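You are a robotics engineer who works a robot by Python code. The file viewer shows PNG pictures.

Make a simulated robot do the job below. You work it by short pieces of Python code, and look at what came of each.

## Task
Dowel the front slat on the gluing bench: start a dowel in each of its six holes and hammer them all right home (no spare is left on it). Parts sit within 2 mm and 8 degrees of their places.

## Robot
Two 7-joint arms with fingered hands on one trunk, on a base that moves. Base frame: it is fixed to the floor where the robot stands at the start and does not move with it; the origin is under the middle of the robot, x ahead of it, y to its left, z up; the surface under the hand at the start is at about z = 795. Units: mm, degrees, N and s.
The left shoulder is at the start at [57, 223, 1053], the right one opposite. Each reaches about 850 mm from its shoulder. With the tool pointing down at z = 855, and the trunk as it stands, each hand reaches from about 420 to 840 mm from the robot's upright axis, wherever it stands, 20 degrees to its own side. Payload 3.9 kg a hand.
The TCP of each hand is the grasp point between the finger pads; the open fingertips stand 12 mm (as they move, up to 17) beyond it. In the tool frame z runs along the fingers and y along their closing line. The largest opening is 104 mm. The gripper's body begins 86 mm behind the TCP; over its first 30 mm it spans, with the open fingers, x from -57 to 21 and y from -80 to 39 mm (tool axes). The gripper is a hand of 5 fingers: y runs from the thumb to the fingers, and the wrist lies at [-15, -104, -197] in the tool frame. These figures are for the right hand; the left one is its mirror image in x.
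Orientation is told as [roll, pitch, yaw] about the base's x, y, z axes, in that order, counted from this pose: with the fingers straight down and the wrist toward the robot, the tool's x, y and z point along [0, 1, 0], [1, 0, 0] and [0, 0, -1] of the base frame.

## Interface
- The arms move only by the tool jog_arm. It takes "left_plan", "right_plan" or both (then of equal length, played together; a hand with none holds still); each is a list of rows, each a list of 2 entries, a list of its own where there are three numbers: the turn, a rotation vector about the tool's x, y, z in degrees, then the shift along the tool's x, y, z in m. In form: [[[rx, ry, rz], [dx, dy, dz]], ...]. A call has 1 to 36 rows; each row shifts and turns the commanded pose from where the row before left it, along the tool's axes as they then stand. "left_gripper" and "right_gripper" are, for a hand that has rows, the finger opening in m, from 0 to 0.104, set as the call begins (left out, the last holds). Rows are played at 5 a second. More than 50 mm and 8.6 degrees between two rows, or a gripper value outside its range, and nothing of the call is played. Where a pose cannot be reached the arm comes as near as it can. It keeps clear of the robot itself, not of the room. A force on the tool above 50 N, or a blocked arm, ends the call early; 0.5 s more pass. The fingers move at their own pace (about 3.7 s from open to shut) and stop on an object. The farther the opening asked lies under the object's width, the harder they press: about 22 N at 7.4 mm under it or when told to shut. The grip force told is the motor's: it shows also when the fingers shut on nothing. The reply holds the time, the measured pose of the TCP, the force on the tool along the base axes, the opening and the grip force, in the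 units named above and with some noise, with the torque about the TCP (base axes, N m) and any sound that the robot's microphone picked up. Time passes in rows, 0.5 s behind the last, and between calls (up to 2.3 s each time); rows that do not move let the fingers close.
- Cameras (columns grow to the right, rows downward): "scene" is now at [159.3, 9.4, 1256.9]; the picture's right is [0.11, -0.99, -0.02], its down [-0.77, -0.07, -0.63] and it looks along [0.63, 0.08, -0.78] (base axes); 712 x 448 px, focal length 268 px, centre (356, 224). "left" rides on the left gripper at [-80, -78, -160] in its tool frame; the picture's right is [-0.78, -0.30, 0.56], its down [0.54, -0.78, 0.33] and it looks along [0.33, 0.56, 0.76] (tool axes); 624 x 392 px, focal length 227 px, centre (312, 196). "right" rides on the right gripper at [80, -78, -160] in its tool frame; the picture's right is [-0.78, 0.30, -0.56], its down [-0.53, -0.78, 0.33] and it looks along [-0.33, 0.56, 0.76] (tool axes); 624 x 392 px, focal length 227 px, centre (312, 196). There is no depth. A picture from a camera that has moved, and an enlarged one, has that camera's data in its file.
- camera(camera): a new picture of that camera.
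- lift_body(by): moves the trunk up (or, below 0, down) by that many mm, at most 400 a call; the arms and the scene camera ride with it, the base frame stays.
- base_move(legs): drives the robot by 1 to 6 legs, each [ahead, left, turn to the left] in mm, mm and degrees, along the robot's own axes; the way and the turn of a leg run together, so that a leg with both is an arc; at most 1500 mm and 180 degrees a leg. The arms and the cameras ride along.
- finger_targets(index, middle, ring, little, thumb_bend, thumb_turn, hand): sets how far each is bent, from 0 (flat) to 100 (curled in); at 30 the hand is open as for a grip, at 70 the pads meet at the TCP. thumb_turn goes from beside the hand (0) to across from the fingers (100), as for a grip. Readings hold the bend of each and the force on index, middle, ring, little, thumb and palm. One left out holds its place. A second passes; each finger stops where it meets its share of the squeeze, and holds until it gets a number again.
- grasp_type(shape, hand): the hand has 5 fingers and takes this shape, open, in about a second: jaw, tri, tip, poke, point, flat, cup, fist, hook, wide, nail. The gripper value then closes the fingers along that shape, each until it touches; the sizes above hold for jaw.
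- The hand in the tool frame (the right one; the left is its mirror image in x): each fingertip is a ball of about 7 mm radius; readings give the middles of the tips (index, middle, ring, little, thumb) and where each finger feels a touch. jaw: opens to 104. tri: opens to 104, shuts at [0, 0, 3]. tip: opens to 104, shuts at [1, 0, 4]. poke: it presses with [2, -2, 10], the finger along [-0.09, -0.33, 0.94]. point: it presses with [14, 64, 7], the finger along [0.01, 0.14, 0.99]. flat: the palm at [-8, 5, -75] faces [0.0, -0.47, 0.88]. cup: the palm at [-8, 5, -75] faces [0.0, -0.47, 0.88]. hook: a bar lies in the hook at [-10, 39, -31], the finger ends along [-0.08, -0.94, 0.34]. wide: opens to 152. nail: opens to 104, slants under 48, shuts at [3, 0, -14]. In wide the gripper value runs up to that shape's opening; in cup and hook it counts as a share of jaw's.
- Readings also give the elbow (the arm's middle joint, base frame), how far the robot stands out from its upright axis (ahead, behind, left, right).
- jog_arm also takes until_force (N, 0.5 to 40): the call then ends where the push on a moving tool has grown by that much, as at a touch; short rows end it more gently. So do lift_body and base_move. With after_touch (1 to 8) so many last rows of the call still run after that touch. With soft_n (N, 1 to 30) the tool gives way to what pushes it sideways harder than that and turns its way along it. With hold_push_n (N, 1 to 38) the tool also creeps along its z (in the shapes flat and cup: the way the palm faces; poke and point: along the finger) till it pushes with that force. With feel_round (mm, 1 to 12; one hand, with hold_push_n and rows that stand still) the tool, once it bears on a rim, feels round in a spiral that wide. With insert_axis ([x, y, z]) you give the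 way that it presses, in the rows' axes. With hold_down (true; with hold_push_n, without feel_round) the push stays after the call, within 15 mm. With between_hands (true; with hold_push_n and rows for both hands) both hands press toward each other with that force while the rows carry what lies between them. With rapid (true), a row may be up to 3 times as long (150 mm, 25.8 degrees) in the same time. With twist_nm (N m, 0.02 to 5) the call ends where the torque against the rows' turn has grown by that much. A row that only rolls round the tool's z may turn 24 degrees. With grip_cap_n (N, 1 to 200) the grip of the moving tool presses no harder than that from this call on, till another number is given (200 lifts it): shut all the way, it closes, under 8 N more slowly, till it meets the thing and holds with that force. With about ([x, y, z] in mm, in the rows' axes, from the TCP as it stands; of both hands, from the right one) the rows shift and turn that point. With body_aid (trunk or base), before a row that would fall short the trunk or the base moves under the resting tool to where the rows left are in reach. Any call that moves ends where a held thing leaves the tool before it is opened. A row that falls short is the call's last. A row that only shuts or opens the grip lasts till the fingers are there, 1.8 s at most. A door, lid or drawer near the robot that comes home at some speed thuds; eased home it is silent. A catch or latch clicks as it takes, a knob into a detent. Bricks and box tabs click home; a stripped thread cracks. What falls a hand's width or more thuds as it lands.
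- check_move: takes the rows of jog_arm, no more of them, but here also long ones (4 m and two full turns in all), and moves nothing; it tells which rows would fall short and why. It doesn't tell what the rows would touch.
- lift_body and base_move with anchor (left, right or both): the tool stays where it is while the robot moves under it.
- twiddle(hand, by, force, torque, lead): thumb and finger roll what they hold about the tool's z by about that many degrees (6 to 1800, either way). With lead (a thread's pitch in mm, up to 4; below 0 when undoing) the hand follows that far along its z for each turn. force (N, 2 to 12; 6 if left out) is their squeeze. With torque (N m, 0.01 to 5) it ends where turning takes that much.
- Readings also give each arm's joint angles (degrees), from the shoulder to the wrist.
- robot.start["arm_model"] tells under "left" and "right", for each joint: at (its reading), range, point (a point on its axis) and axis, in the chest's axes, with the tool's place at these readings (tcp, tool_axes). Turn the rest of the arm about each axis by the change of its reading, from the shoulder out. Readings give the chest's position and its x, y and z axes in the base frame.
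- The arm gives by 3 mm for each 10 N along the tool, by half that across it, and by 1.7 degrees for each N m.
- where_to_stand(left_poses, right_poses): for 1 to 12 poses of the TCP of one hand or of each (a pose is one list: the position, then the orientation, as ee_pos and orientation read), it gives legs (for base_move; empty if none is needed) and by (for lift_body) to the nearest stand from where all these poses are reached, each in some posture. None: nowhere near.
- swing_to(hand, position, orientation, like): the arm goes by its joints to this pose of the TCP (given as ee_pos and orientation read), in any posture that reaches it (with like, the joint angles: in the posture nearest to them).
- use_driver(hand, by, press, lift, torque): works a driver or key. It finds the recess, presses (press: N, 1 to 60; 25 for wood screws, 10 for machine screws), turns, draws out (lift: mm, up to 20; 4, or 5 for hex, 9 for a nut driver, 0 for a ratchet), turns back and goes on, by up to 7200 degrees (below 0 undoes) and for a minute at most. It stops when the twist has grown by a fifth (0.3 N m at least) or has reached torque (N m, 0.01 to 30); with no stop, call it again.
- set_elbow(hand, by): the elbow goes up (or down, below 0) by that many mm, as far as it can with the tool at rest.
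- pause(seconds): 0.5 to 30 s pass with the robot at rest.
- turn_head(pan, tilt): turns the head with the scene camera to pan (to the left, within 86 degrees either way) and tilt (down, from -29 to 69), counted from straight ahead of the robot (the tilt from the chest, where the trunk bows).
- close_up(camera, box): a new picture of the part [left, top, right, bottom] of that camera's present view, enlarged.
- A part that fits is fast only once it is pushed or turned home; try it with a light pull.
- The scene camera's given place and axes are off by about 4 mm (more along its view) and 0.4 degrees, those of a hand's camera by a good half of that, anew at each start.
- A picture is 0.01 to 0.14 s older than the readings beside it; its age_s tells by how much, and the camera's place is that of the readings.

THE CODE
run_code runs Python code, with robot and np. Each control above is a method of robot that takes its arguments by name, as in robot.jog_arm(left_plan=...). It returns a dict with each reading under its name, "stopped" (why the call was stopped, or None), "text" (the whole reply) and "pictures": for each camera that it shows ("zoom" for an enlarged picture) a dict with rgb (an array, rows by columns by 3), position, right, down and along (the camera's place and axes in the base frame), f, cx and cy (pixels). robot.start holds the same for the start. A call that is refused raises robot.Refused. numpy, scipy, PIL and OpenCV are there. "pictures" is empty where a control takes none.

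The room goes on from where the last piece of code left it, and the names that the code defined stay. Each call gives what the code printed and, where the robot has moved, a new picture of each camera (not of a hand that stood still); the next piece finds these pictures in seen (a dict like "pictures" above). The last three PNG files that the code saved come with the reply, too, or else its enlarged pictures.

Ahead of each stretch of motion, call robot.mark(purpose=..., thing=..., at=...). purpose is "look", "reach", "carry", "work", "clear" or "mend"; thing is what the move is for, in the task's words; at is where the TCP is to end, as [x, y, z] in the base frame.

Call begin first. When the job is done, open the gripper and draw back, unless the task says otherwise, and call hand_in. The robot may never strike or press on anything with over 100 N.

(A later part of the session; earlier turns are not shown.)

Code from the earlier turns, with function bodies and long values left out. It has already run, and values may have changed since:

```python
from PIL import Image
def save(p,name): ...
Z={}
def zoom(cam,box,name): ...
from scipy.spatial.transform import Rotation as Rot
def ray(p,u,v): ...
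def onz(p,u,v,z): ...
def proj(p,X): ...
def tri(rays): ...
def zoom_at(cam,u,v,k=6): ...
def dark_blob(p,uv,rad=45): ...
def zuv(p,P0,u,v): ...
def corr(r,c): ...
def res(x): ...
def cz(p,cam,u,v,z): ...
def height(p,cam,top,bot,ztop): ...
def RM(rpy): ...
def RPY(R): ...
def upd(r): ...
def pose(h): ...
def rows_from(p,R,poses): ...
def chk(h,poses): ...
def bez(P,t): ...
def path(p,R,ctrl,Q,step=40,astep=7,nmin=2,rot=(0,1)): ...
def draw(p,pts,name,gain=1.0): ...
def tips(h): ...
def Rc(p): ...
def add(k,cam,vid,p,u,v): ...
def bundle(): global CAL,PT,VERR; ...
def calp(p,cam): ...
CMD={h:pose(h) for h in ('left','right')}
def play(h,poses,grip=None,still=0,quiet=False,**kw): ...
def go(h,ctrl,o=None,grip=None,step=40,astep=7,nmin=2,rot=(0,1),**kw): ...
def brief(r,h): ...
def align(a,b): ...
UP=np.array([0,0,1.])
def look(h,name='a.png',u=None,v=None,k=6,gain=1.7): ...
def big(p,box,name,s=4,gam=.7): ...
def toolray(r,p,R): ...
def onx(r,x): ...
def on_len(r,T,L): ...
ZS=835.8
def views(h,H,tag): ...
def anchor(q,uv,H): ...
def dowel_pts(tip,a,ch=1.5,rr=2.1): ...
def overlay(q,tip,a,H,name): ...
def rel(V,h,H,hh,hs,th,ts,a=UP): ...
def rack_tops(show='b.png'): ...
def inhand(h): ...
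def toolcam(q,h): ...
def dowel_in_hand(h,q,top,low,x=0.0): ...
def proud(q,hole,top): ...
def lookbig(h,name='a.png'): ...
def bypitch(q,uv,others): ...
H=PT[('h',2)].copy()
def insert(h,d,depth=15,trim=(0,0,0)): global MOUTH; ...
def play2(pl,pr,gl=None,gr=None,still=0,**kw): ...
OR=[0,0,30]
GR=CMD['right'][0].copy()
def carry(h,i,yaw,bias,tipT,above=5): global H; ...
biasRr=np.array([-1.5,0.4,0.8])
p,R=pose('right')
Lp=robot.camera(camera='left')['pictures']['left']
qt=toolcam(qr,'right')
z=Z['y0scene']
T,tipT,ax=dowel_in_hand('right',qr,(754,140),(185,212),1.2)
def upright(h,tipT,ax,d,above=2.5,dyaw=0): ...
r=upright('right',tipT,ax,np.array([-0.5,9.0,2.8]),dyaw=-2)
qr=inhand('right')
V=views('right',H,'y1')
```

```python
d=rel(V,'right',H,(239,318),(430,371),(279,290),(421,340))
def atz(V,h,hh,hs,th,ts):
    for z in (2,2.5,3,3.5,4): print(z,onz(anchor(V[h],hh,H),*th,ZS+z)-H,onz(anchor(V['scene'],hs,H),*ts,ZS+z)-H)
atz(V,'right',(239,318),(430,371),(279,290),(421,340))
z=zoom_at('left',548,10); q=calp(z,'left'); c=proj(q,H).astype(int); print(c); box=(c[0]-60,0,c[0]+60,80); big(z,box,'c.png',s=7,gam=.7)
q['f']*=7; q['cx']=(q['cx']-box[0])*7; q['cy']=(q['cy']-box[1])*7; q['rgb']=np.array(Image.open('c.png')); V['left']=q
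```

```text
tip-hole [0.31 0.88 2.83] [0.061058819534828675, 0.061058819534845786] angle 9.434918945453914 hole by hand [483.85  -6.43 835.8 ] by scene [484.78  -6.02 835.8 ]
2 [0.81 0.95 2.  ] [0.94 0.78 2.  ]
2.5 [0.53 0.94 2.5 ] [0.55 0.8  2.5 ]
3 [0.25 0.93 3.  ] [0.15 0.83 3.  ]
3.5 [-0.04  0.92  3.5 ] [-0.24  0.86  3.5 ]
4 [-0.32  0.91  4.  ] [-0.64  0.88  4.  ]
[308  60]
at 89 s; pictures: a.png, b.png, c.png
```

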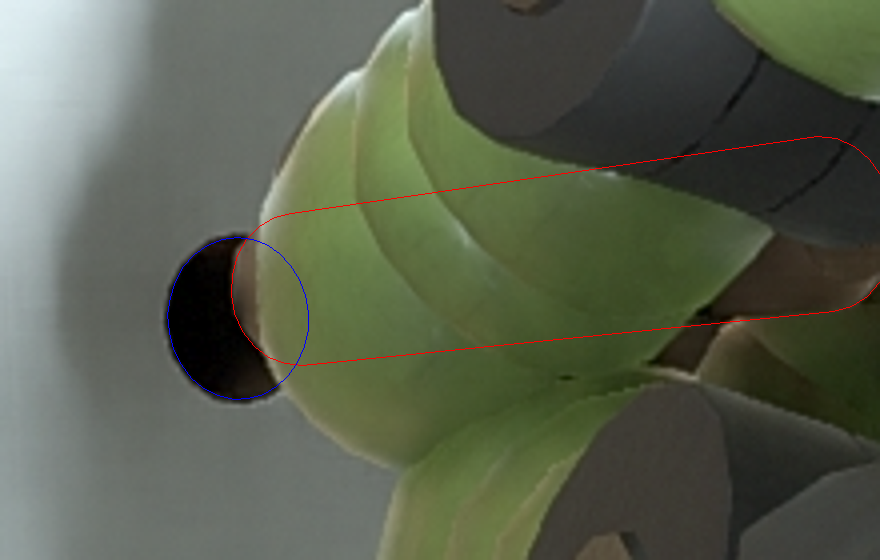

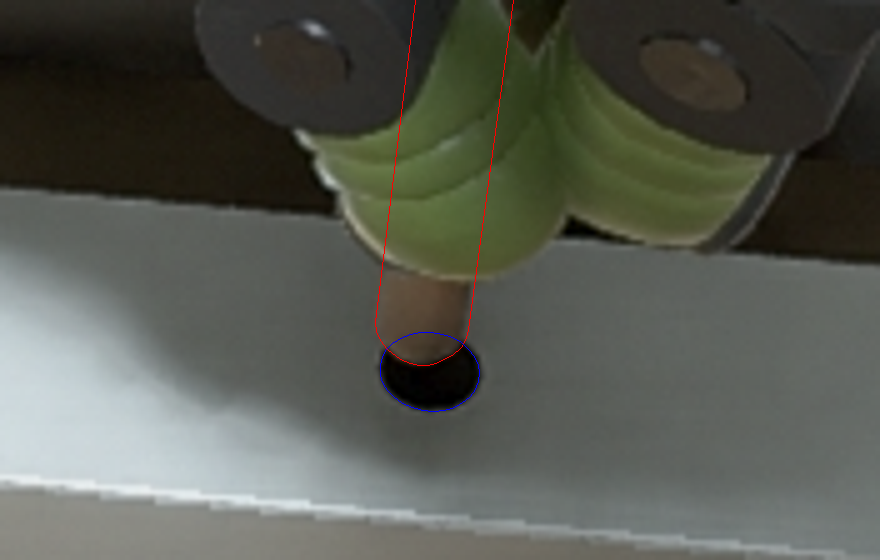

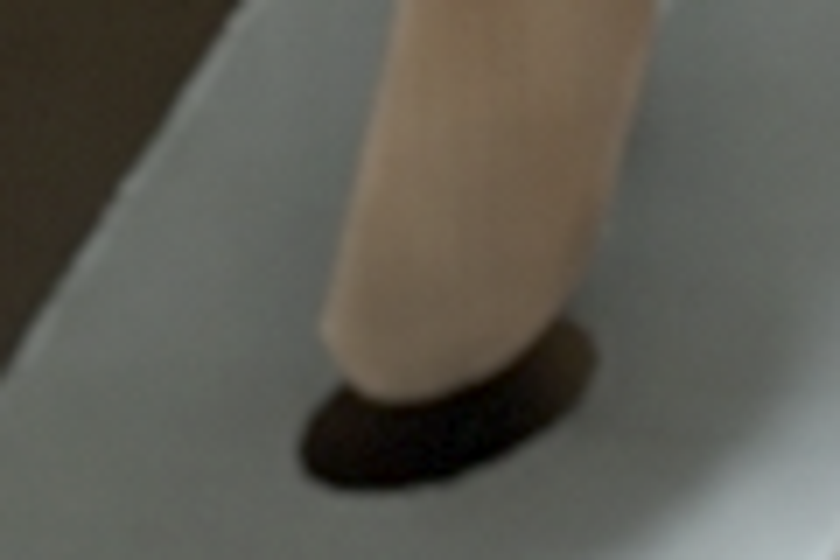

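```python
X,e=tri([ray(anchor(V['left'],(447,402),H),445,345),ray(anchor(V['right'],(239,318),H),279,290),ray(anchor(V['scene'],(430,371),H),421,340)]); d=X-H; print(d,e)
r=insert('right',d,15)
V=views('right',H,'y2'); qr=inhand('right')
```

```text
[0.25 0.89 2.81] [0.12422767039549107, 0.09328805767615213, 0.0807801413786353]
t 91.6 stopped None pos [482.9, -15.0, 855.3] ori [-4.3, 7.4, 56.8] F [0.5, -0.7, 0.2] M [-0.04, -0.01, 0.0] w 0.0 gf 2.0 ff [0.1, 0.0, 0.1, 0.1, 0.0, 0.0]
    right_mean force : [-0.29, -0.13, -0.3]
   err [-0.67 -0.78  1.93]
right hole expected [227.54 311.21]
scene hole expected [428.21 379.83]
at 92 s; pictures: scene, right, b.png, a.png
```

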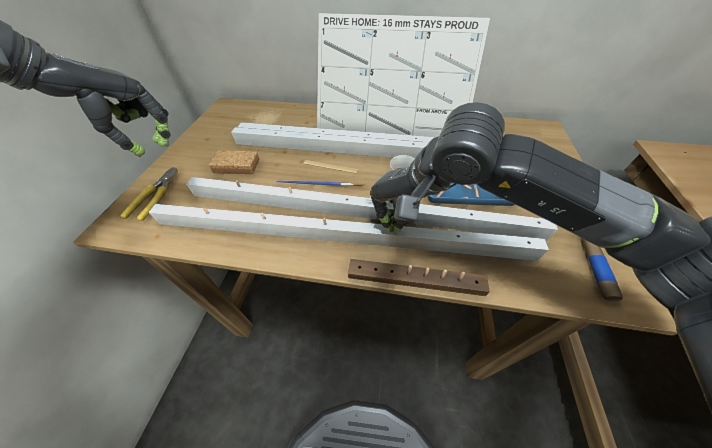

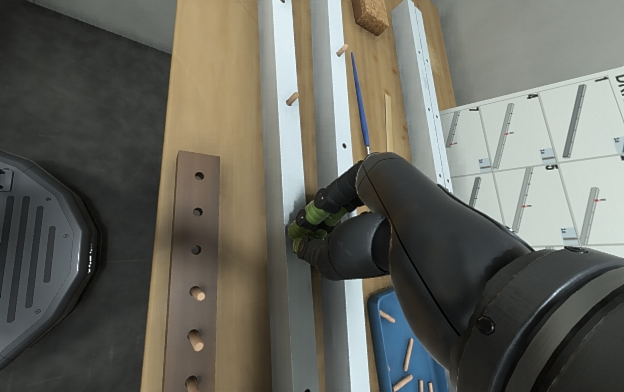

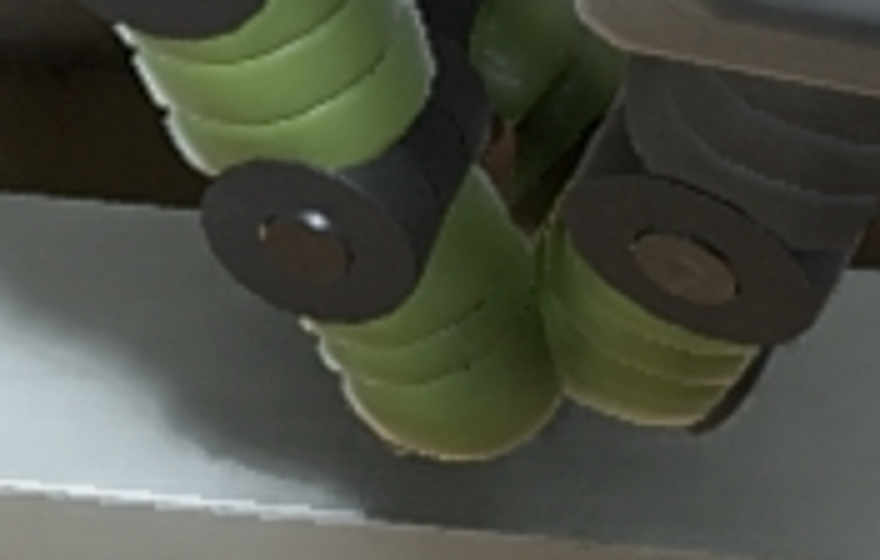

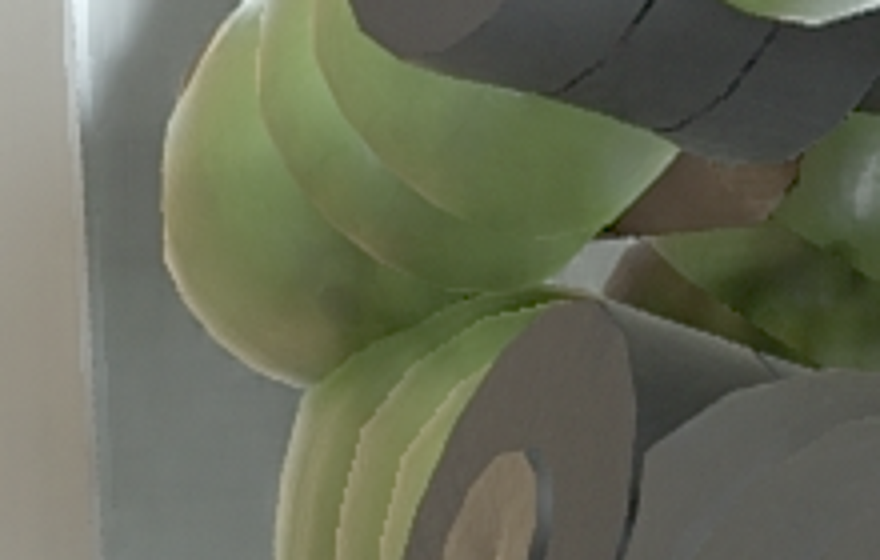

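```python
def release(h,up=30):
    p0,R=CMD[h]
    robot.mark(purpose='clear',thing='dowel',at=[float(x) for x in pose(h)[0]+[0,0,up]])
    return play(h,[(p0,R)]*4+path(p0,R,[p0+[0,0,up]],R,step=18),grip=20)
r=release('right')
z=zoom_at('scene',389,228); big(z,(268,168,444,280),'c.png',s=4,gam=.8)
g=GR+[1.2,30,-0.8]; p0=CMD['right'][0]
robot.mark(purpose='reach',thing='dowel',at=[float(x) for x in g+biasRr])
r=go('right',[p0+[-15,-25,12],g+[0,0,65],g+[0,0,40],g],OR,still=1)
qr=lookbig('right'); Z['r12']=zoom_at('right',240,150,k=4); draw(Z['r12'],[],'b.png',1.1)
```

```text
t 94.5 stopped None pos [483.1, -14.4, 886.7] ori [-4.3, 7.4, 56.8] F [0.2, 0.1, 0.0] M [0.02, 0.02, 0.01] w 22.7 gf 0.1 ff [0.0, 0.0, 0.0, 0.0, 0.0, 0.1]
   err [-0.47 -0.18  3.33]
t 96.3 stopped None pos [395.4, -134.7, 833.5] ori [0.1, -0.1, 30.0] F [-0.1, 0.4, 0.1] M [-0.01, -0.02, -0.02] w 22.7 gf 0.0 ff [0.0, 0.0, 0.1, 0.1, 0.0, 0.0]
   err [-2.53  1.5   2.41]
at 96 s; pictures: scene, right, c.png, a.png, b.png
```

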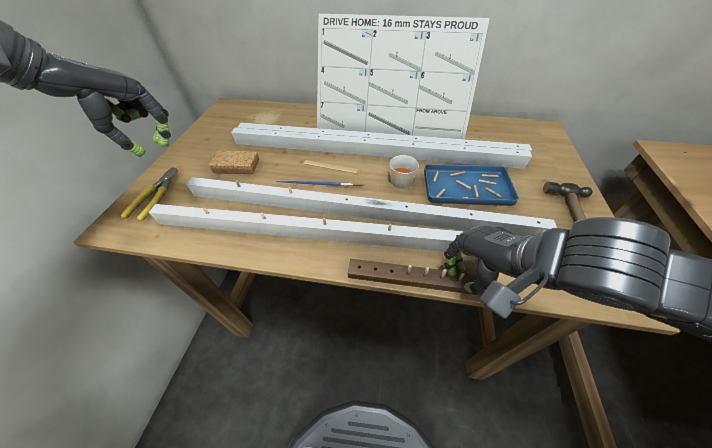

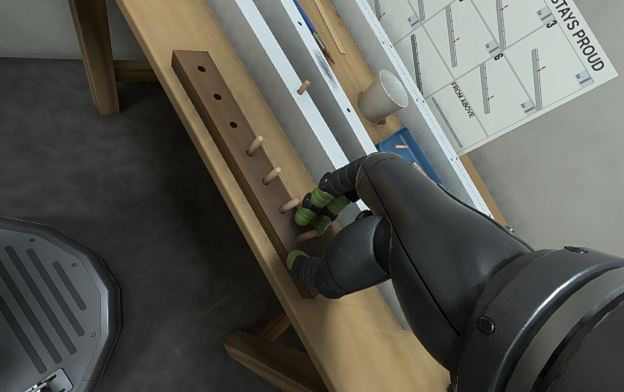

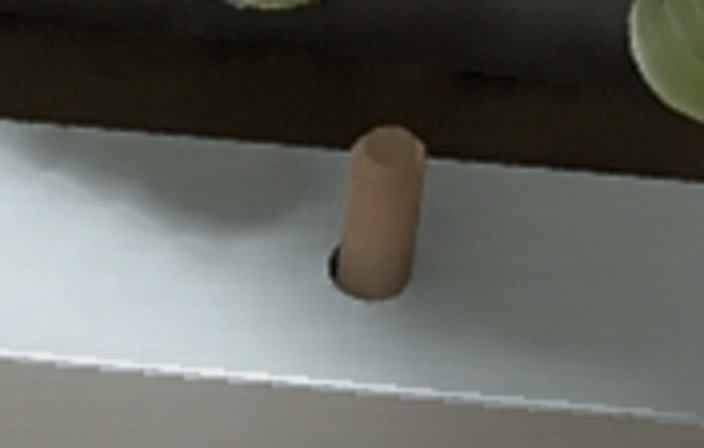

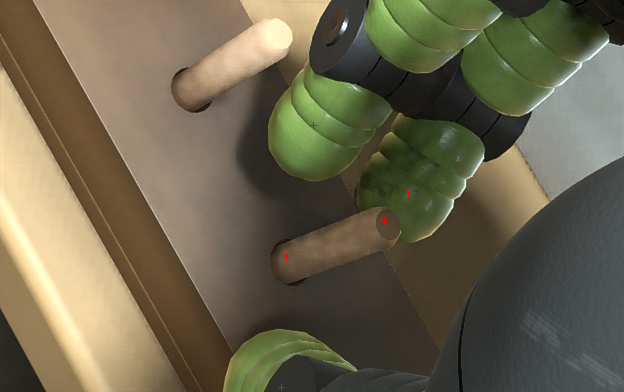

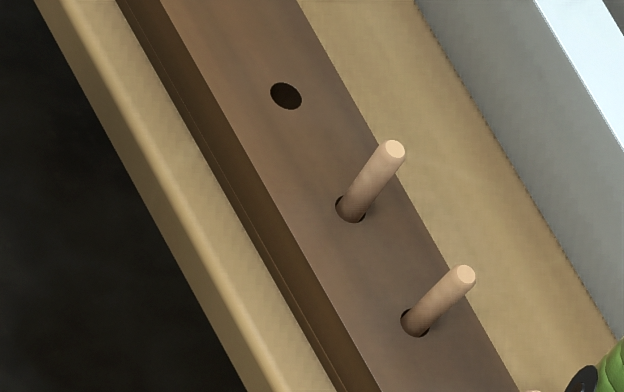

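```python
q7=toolcam(Z['r12'],'right')
A=bypitch(qr,(388,224),[(qr,(279,34),1),(q7,(466,274),2),(q7,(395,149),3)])
AR=np.array([-0.2,3.9,-10.0])
p,R=CMD['right']; dlt=np.clip(A-AR,-2.5,2.5); print(dlt)
r=play('right',[(p+R@dlt,R)],grip=0,still=7,grip_cap_n=2); GR=CMD['right'][0].copy()
print(r['right_fingertips'])
qr=inhand('right')
```

```text
dowel top in tool [-1.09  4.7  -7.6 ] [ 0.06  0.04 -0.05]
[-0.89  0.8   2.4 ]
t 98.3 stopped None pos [397.3, -136.4, 829.6] ori [0.1, 0.0, 30.0] F [-0.2, -0.2, 0.4] M [0.01, 0.05, 0.02] w 0.0 gf 1.4 ff [1.9, 1.8, 0.1, 0.0, 0.9, 0.0]
    right_mean force : [0.13, -0.04, -0.16]
    right_touch : [[2.5, 4.0, 2.8], [-1.8, 2.8, 1.6], None, None, [-0.1, -0.1, 3.6]]
   err [-1.77  0.17  0.91]
[[8.3, 3.2, 4.0], [-8.5, -0.4, 3.8], [-25.0, -7.0, -59.1], [-35.5, -8.2, -64.0], [0.3, -6.8, 1.7]]
at 98 s; pictures: scene, right, a.png
```

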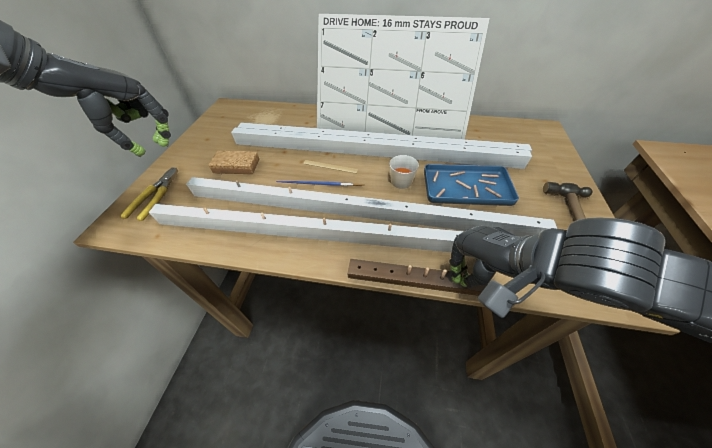

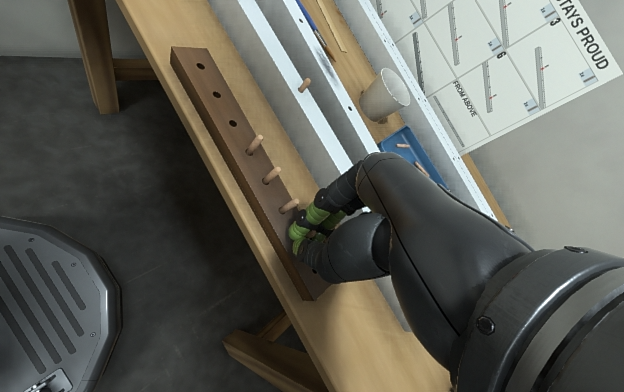

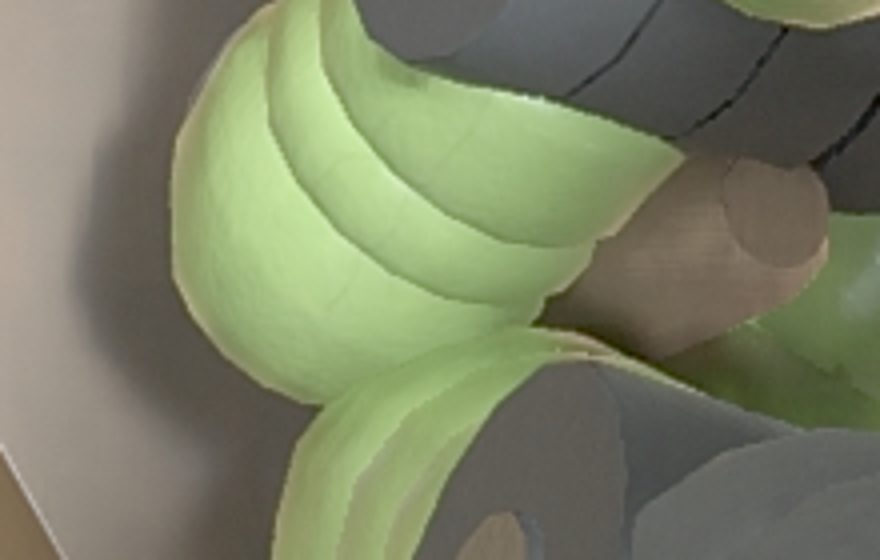

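```python
biasRr=np.array([-1.2,0.2,1.5])
r=carry('right',4,46,biasRr,np.array([0.5,3.8,30.]),above=4.5)
qr=inhand('right'); Image.open('a.png').save('c.png')
V=views('right',H,'z0'); print(r['right_joint angles'])
```

```text
t 100.2 stopped None pos [480.8, -139.4, 869.4] ori [0.3, 0.0, 46.3] F [0.2, 0.1, -0.2] M [0.0, -0.01, 0.03] w 0.0 gf 2.0 ff [1.9, 1.9, 0.0, 0.0, 0.9, 0.1]
    right_touch : [[3.0, 2.8, 1.2], [-2.4, 4.2, 1.4], None, None, [0.7, 1.2, 2.0]]
   err [-0.26  0.64  0.6 ]
right hole expected [250.91 355.93]
scene hole expected [397.17 374.71]
[76.9, 51.9, -59.3, 117.7, -105.9, 71.2, -165.0]
at 100 s; pictures: scene, right, c.png, a.png, b.png
```

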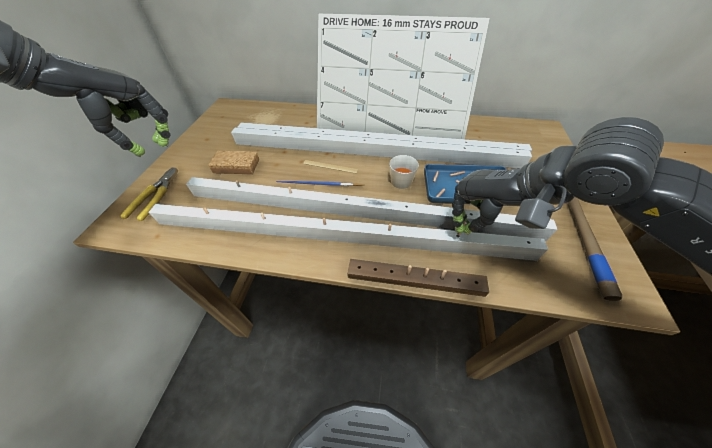

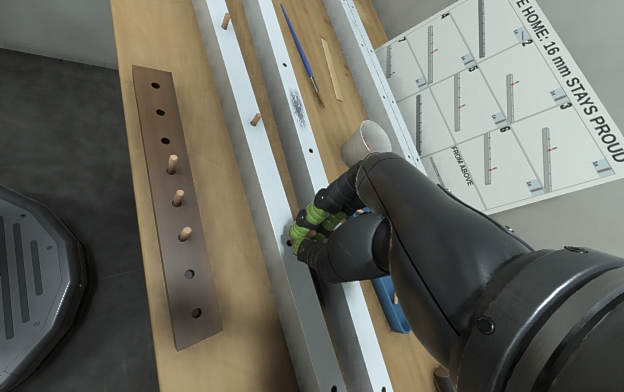

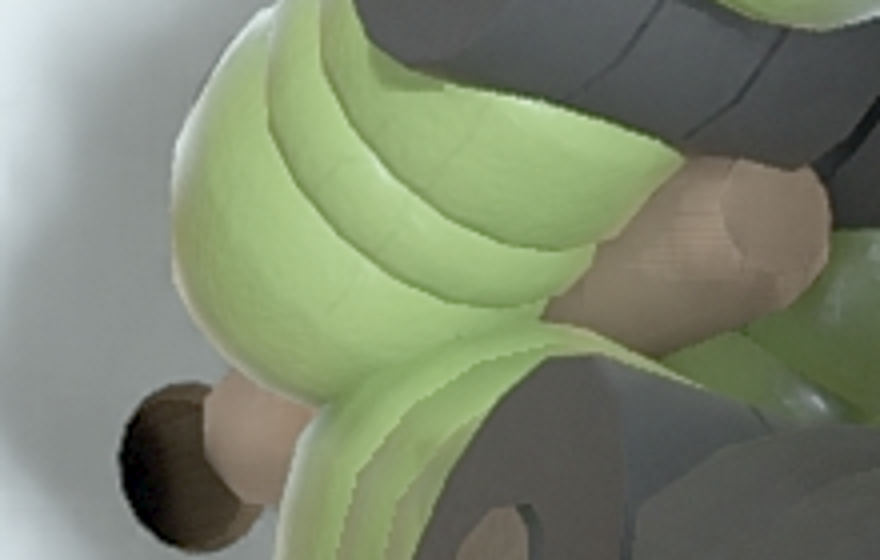

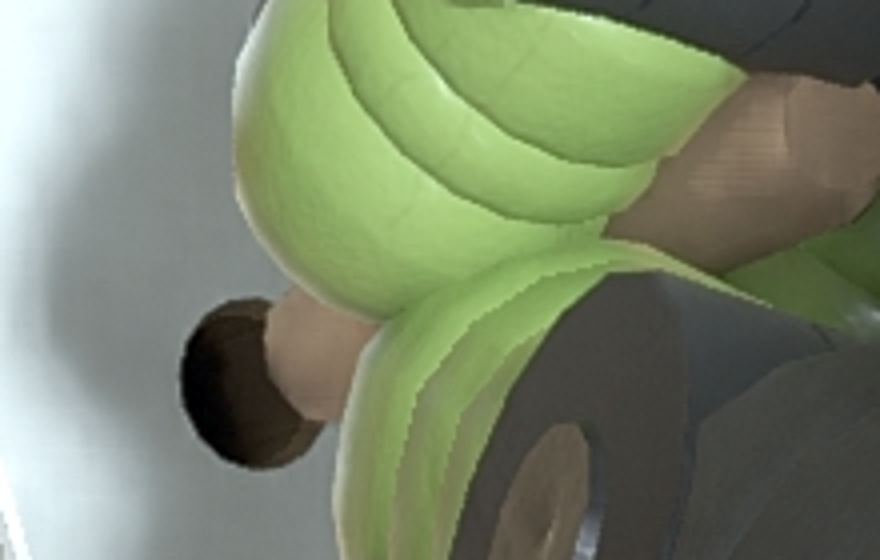

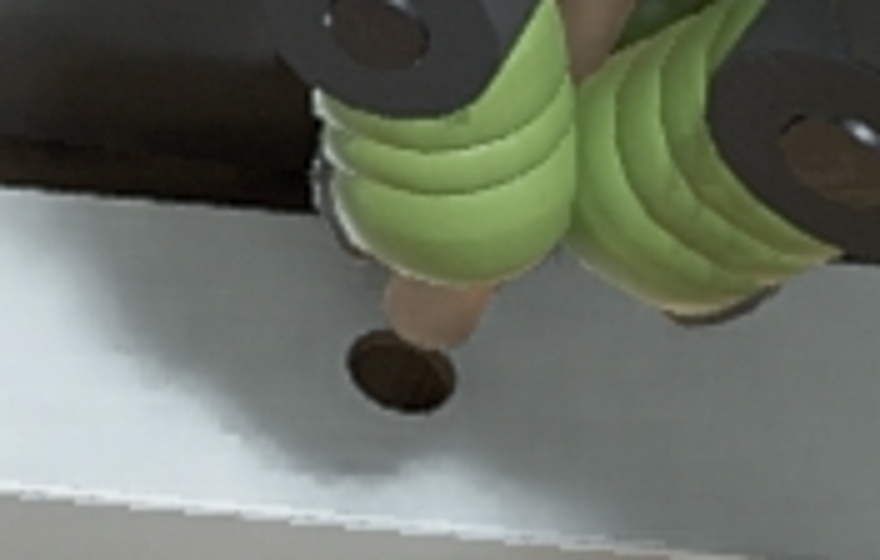

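```python
T,tipT,ax=dowel_in_hand('right',qr,(778,214),(251,436),0.8)
p,R=pose('right')
d=rel(V,'right',H,(255,383),(401,371),(312,352),(430,324),a=-R@ax)
print('by kinematics',CMD['right'][0]+biasRr+R@tipT-H)
```

```text
top [ 0.8   3.17 -9.88] tip [-1.15  3.96 30.06] ax [-0.05  0.02  1.  ] 3.0174563434343966
tip-hole [-1.33  0.28  6.91] [0.09698499565596362, 0.09698499565574072] angle 18.53499305590312 hole by hand [ 481.95 -137.8   835.8 ] by scene [ 482.47 -137.05  835.8 ]
by kinematics [ 1.17 -0.91  4.43]
at 100 s; pictures: c.png, a.png, b.png
```

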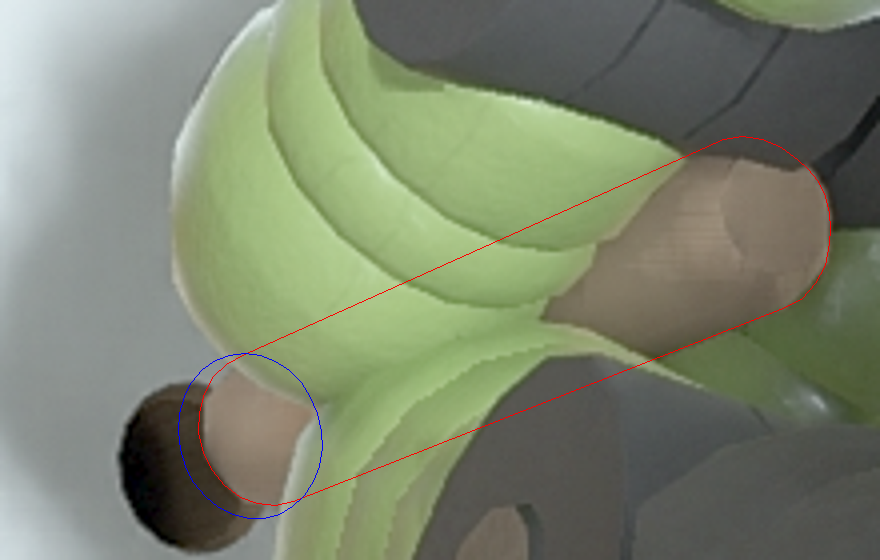

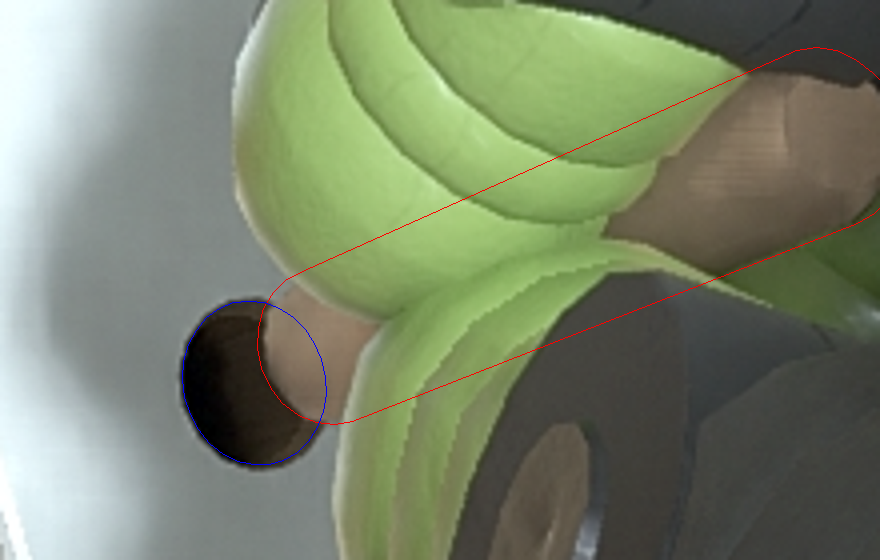

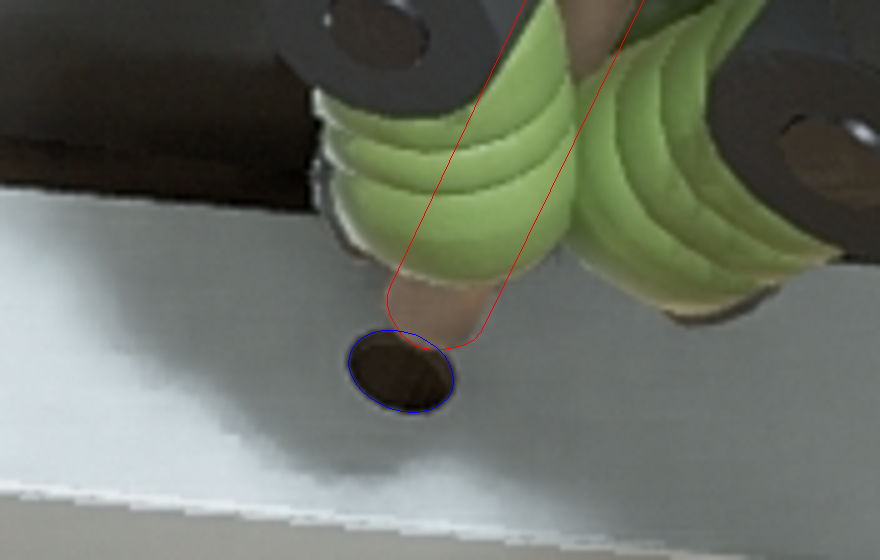

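```python
d=rel(V,'right',H,(255,383),(401,371),(317,350),(427,324),a=-R@ax)
def insert2(h,d,tipT,ax,depth=15):
    p0,R=CMD[h]; Q=align(R@ax,-UP)@R; t0=p0+R@tipT; b=t0-d; rv=Rot.from_matrix(R.T@Q).as_rotvec()
    robot.mark(purpose='work',thing='dowel',at=[float(x) for x in pose(h)[0]-d-[0,0,depth]])
    ps=[]
    for f in (.3,.75,1):
        M=R@Rot.from_rotvec(rv*f).as_matrix(); ps.append((t0+(b+[0,0,2]-t0)*f-M@tipT,M))
    zs=[1.2,0.3,-0.8,-2.3]+list(np.linspace(-4.5,-depth,int((depth-4.5)/2.6)+1))
    ps+=[(b+[0,0,z]-Q@tipT,Q) for z in zs]
    t=chk(h,[(q-p0+pose(h)[0],M) for q,M in ps]); assert t.startswith('every'),t
    return play(h,ps,still=2,until_force=3)
r=insert2('right',d,tipT,ax)
V=views('right',H,'z2'); qr=inhand('right')
```

```text
tip-hole [-0.83  0.27  6.35] [0.16651759204153668, 0.16651759204142666] angle 18.49911214903564 hole by hand [ 481.95 -137.8   835.8 ] by scene [ 482.47 -137.05  835.8 ]
t 103.2 stopped None pos [481.6, -140.6, 847.8] ori [2.5, 1.1, 46.3] F [0.3, 0.7, -0.4] M [0.02, 0.01, -0.01] w 0.0 gf 2.4 ff [1.9, 1.7, 0.1, 0.0, 0.9, 0.0]
    right_mean force : [0.01, 0.33, 0.02]
    right_touch : [[2.8, 3.7, 2.0], [-2.9, 4.4, 0.8], None, None, [1.1, 0.9, 1.9]]
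   err [-1.77  0.3   0.26]
right hole expected [237.81 369.13]
scene hole expected [396.92 378.44]
at 103 s; pictures: scene, right, b.png, a.png
```

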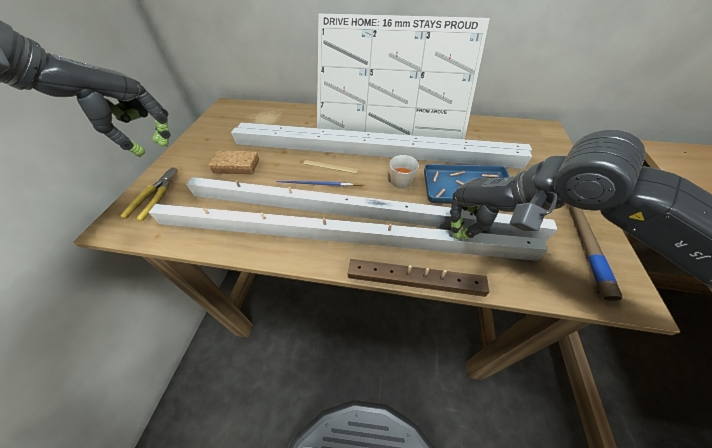

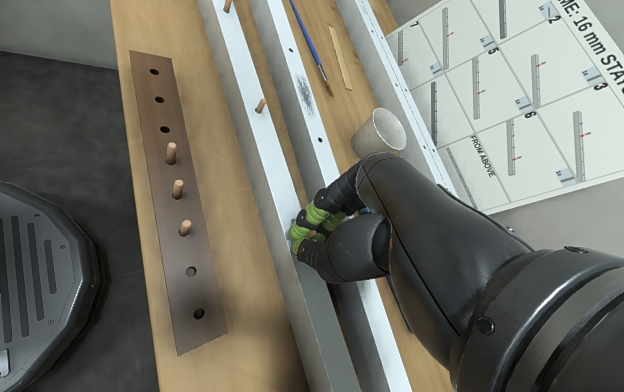

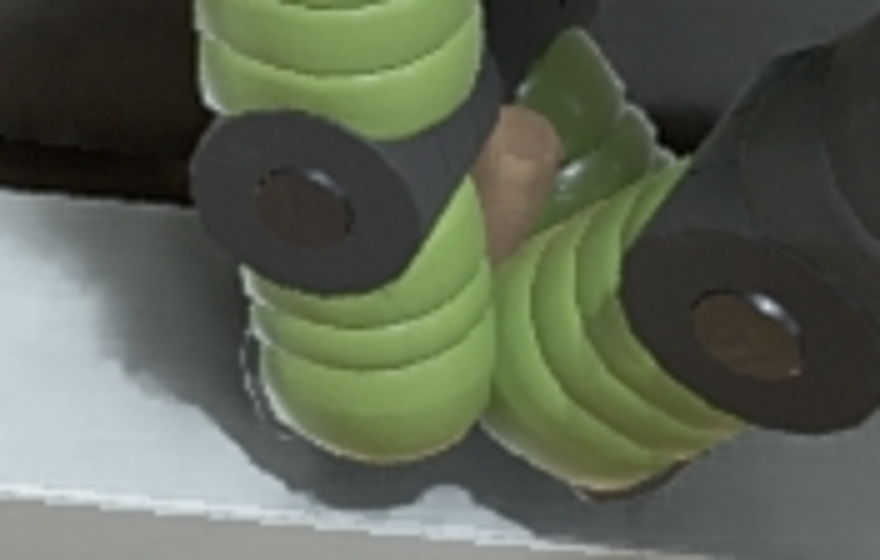

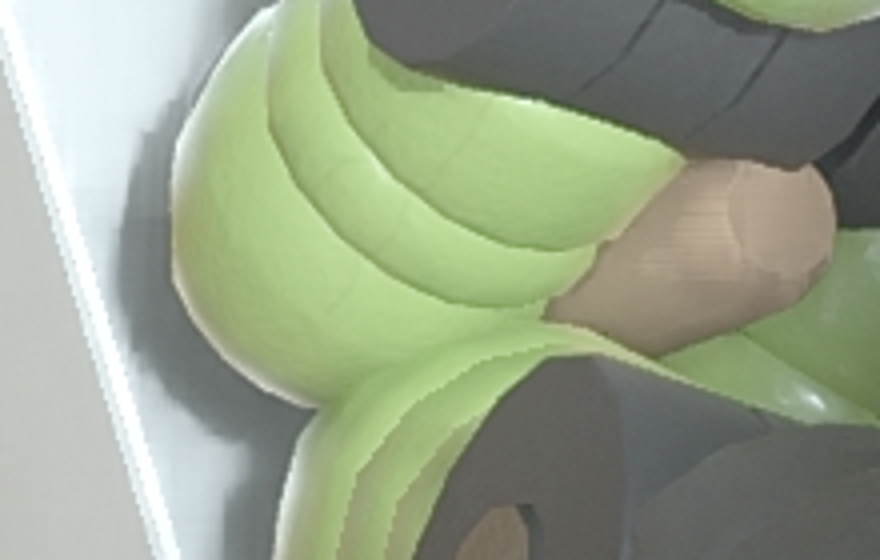

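```python
r=release('right')
z=zoom_at('scene',458,234); big(z,(268,168,444,280),'c.png',s=4,gam=.8)
g=GR+[1.2,30,0.3]; p0=CMD['right'][0]
robot.mark(purpose='reach',thing='dowel',at=[float(x) for x in g+biasRr])
r=go('right',[p0+[-25,8,8],g+[0,0,60],g+[0,0,40],g],OR,step=30,still=1)
qr=lookbig('right'); Z['r12']=zoom_at('right',240,150,k=4); draw(Z['r12'],[],'b.png',1.1)
```

```text
t 105.9 stopped None pos [481.7, -139.1, 878.2] ori [2.5, 1.1, 46.2] F [-0.8, 0.3, 0.4] M [-0.01, -0.03, 0.02] w 18.8 gf 0.1 ff [0.0, 0.1, 0.0, 0.0, 0.0, 0.0]
   err [-1.67  1.8   0.66]
t 107.4 stopped None pos [398.3, -105.4, 829.7] ori [0.2, -0.4, 30.4] F [-0.1, 0.5, 0.4] M [0.0, 0.03, 0.02] w 18.8 gf 0.1 ff [0.0, 0.1, 0.1, 0.0, 0.0, 0.1]
   err [-1.97  1.17  0.71]
at 107 s; pictures: scene, right, c.png, a.png, b.png
```

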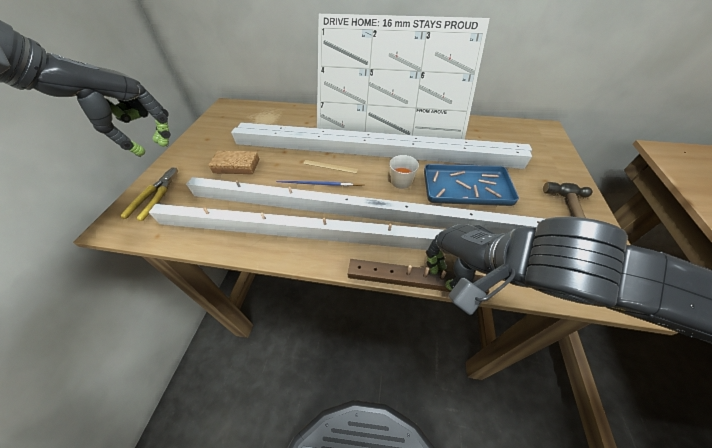

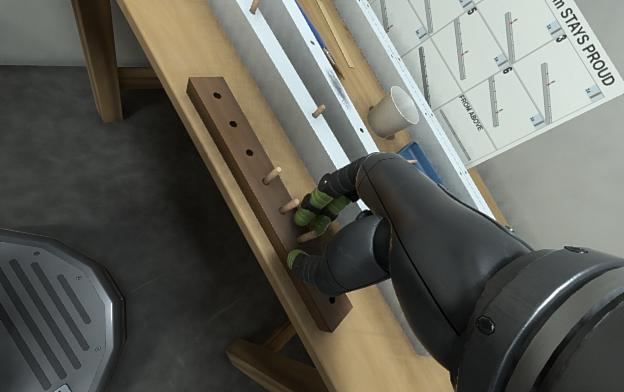

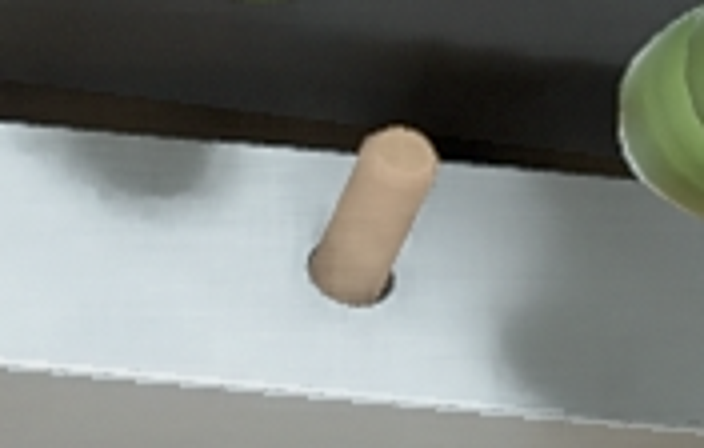

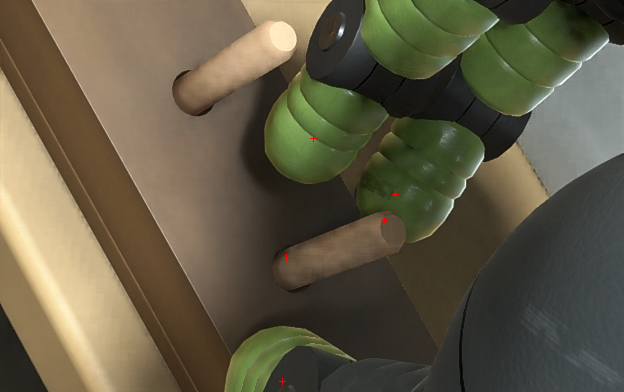

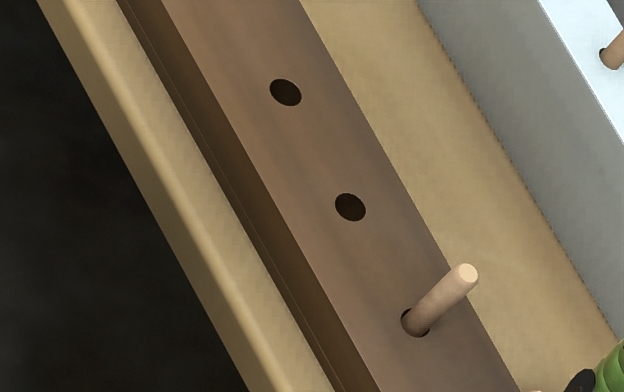

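```python
q7=toolcam(Z['r12'],'right')
A=bypitch(qr,(393,230),[(qr,(283,36),1),(q7,(469,274),2)])
p,R=CMD['right']; dlt=np.clip(A-AR,-1.2,1.2); print(dlt)
r=play('right',[(p+R@dlt,R)],grip=0,still=7,grip_cap_n=2)
print(r['right_fingertips'])
qr=inhand('right')
ff=r['right_finger forces']
if min(ff[0],ff[1])>0.8 and ff[4]>0.3:
    r=carry('right',5,30,biasRr,np.array([-0.5,3.4,29.]),above=3.5)
    qr=inhand('right'); Image.open('a.png').save('c.png')
    V=views('right',H,'u0'); print(r['right_joint angles'])
```

```text
dowel top in tool [-0.84  3.04 -9.98] [ 0.14 -0.07]
[-0.64 -0.86  0.02]
t 109.1 stopped None pos [399.0, -106.5, 830.4] ori [0.1, -0.4, 30.4] F [0.9, -1.5, 0.9] M [0.01, 0.01, 0.02] w 0.0 gf 2.3 ff [1.6, 1.7, 0.0, 0.0, 1.5, 0.0]
    right_mean force : [-0.02, -0.13, 0.04]
    right_touch : [[2.7, 2.8, 2.1], [-3.0, 4.9, 2.2], None, None, [0.7, 2.2, 2.9]]
   err [-0.85  1.05  1.43]
[[9.3, 2.3, 3.7], [-8.0, 4.9, 4.2], [-23.7, -7.3, -57.9], [-37.4, -6.5, -63.8], [0.3, -5.0, 3.0]]
t 111.9 stopped None pos [476.7, -266.2, 870.0] ori [0.2, -0.4, 30.4] F [0.7, 0.6, -1.2] M [0.0, -0.01, -0.04] w 0.0 gf 2.0 ff [0.0, 0.0, 0.0, 0.1, 0.0, 0.0]
   err [-1.16  1.08  3.2 ]
right hole expected [244.26 356.89]
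scene hole expected [362.9  377.76]
[70.9, 71.5, -54.2, 119.4, -103.1, 65.4, -164.3]
at 113 s; pictures: scene, right, c.png, a.png, b.png
```

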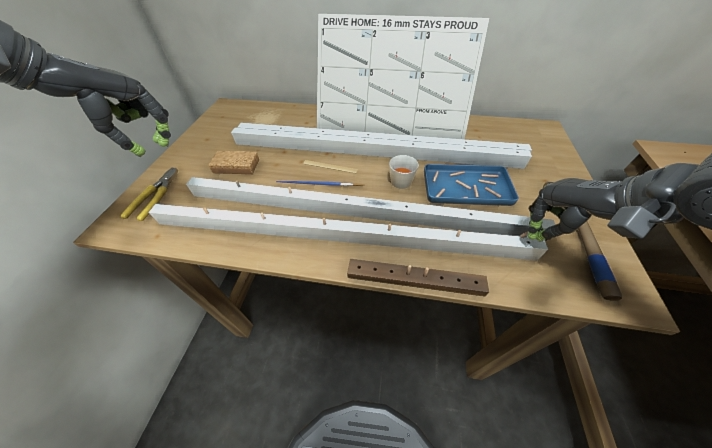

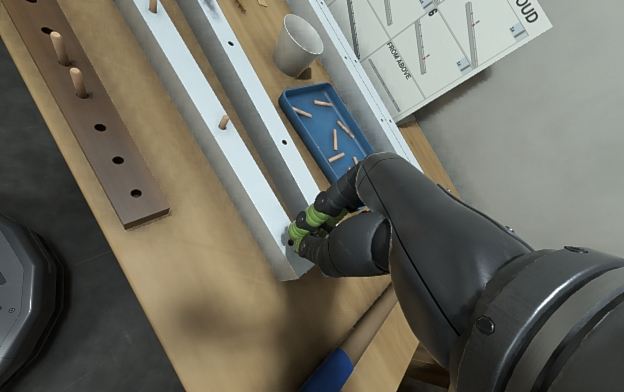

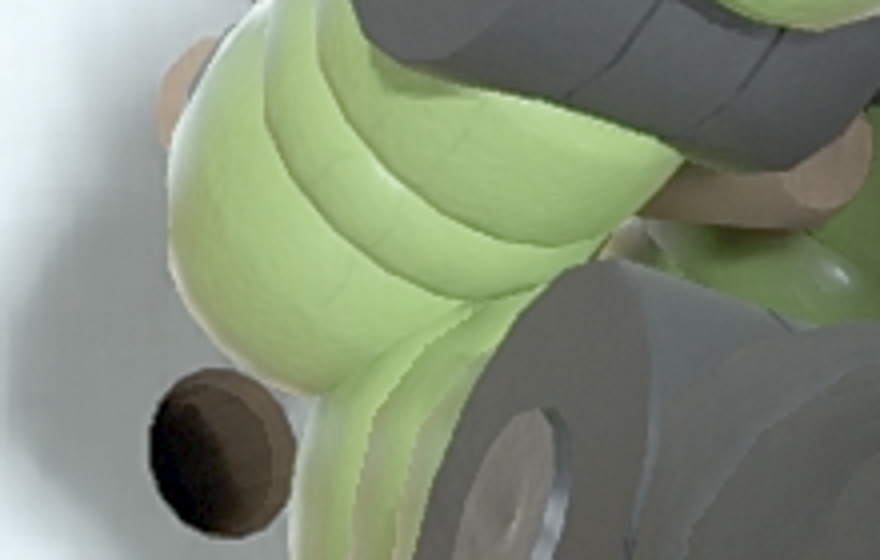

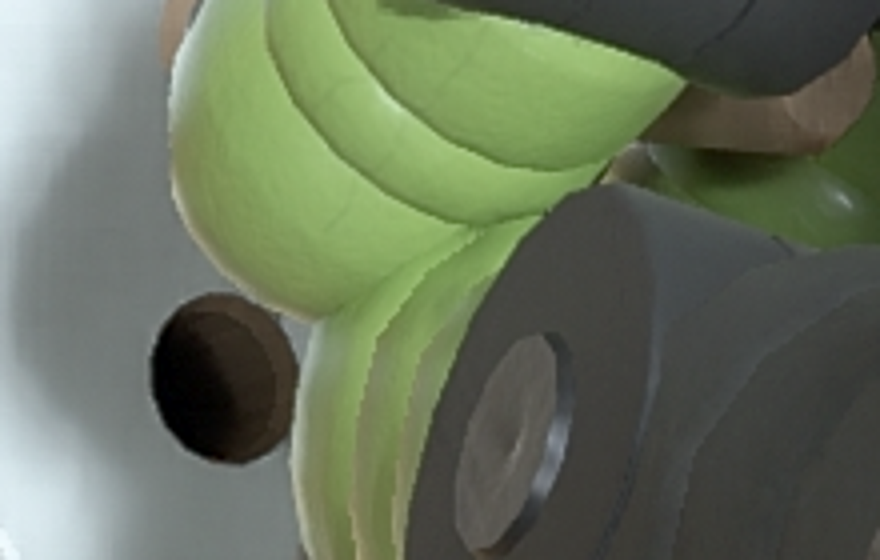

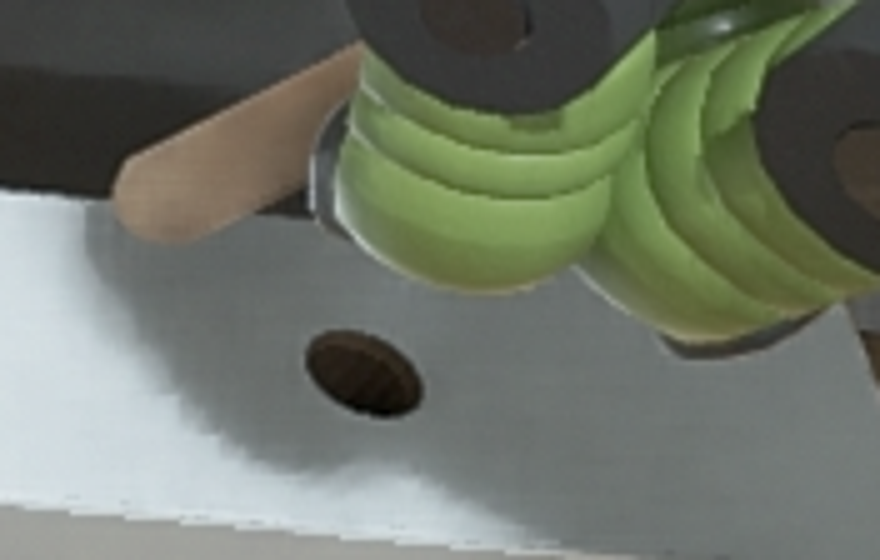

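```python
T,tipT,ax=dowel_in_hand('right',qr,(826,150),(204,108),1.0)
p,R=pose('right')
d=rel(V,'right',H,(225,378),(365,373),(206,33),(147,210),a=-R@ax)
print('by kinematics',CMD['right'][0]+biasRr+R@tipT-H)
```

```text
top [  1.     5.   -12.06] tip [ 7.31 13.33 26.55] ax [0.16 0.21 0.97] 15.146025802107873
tip-hole [ 7.09 12.31  3.49] [1.4815319211832394, 1.4815319211832014] angle 23.516939404430246 hole by hand [ 478.6  -266.01  835.8 ] by scene [ 480.22 -266.    835.8 ]
by kinematics [ 4.71 11.96  6.07]
at 113 s; pictures: c.png, a.png, b.png
```

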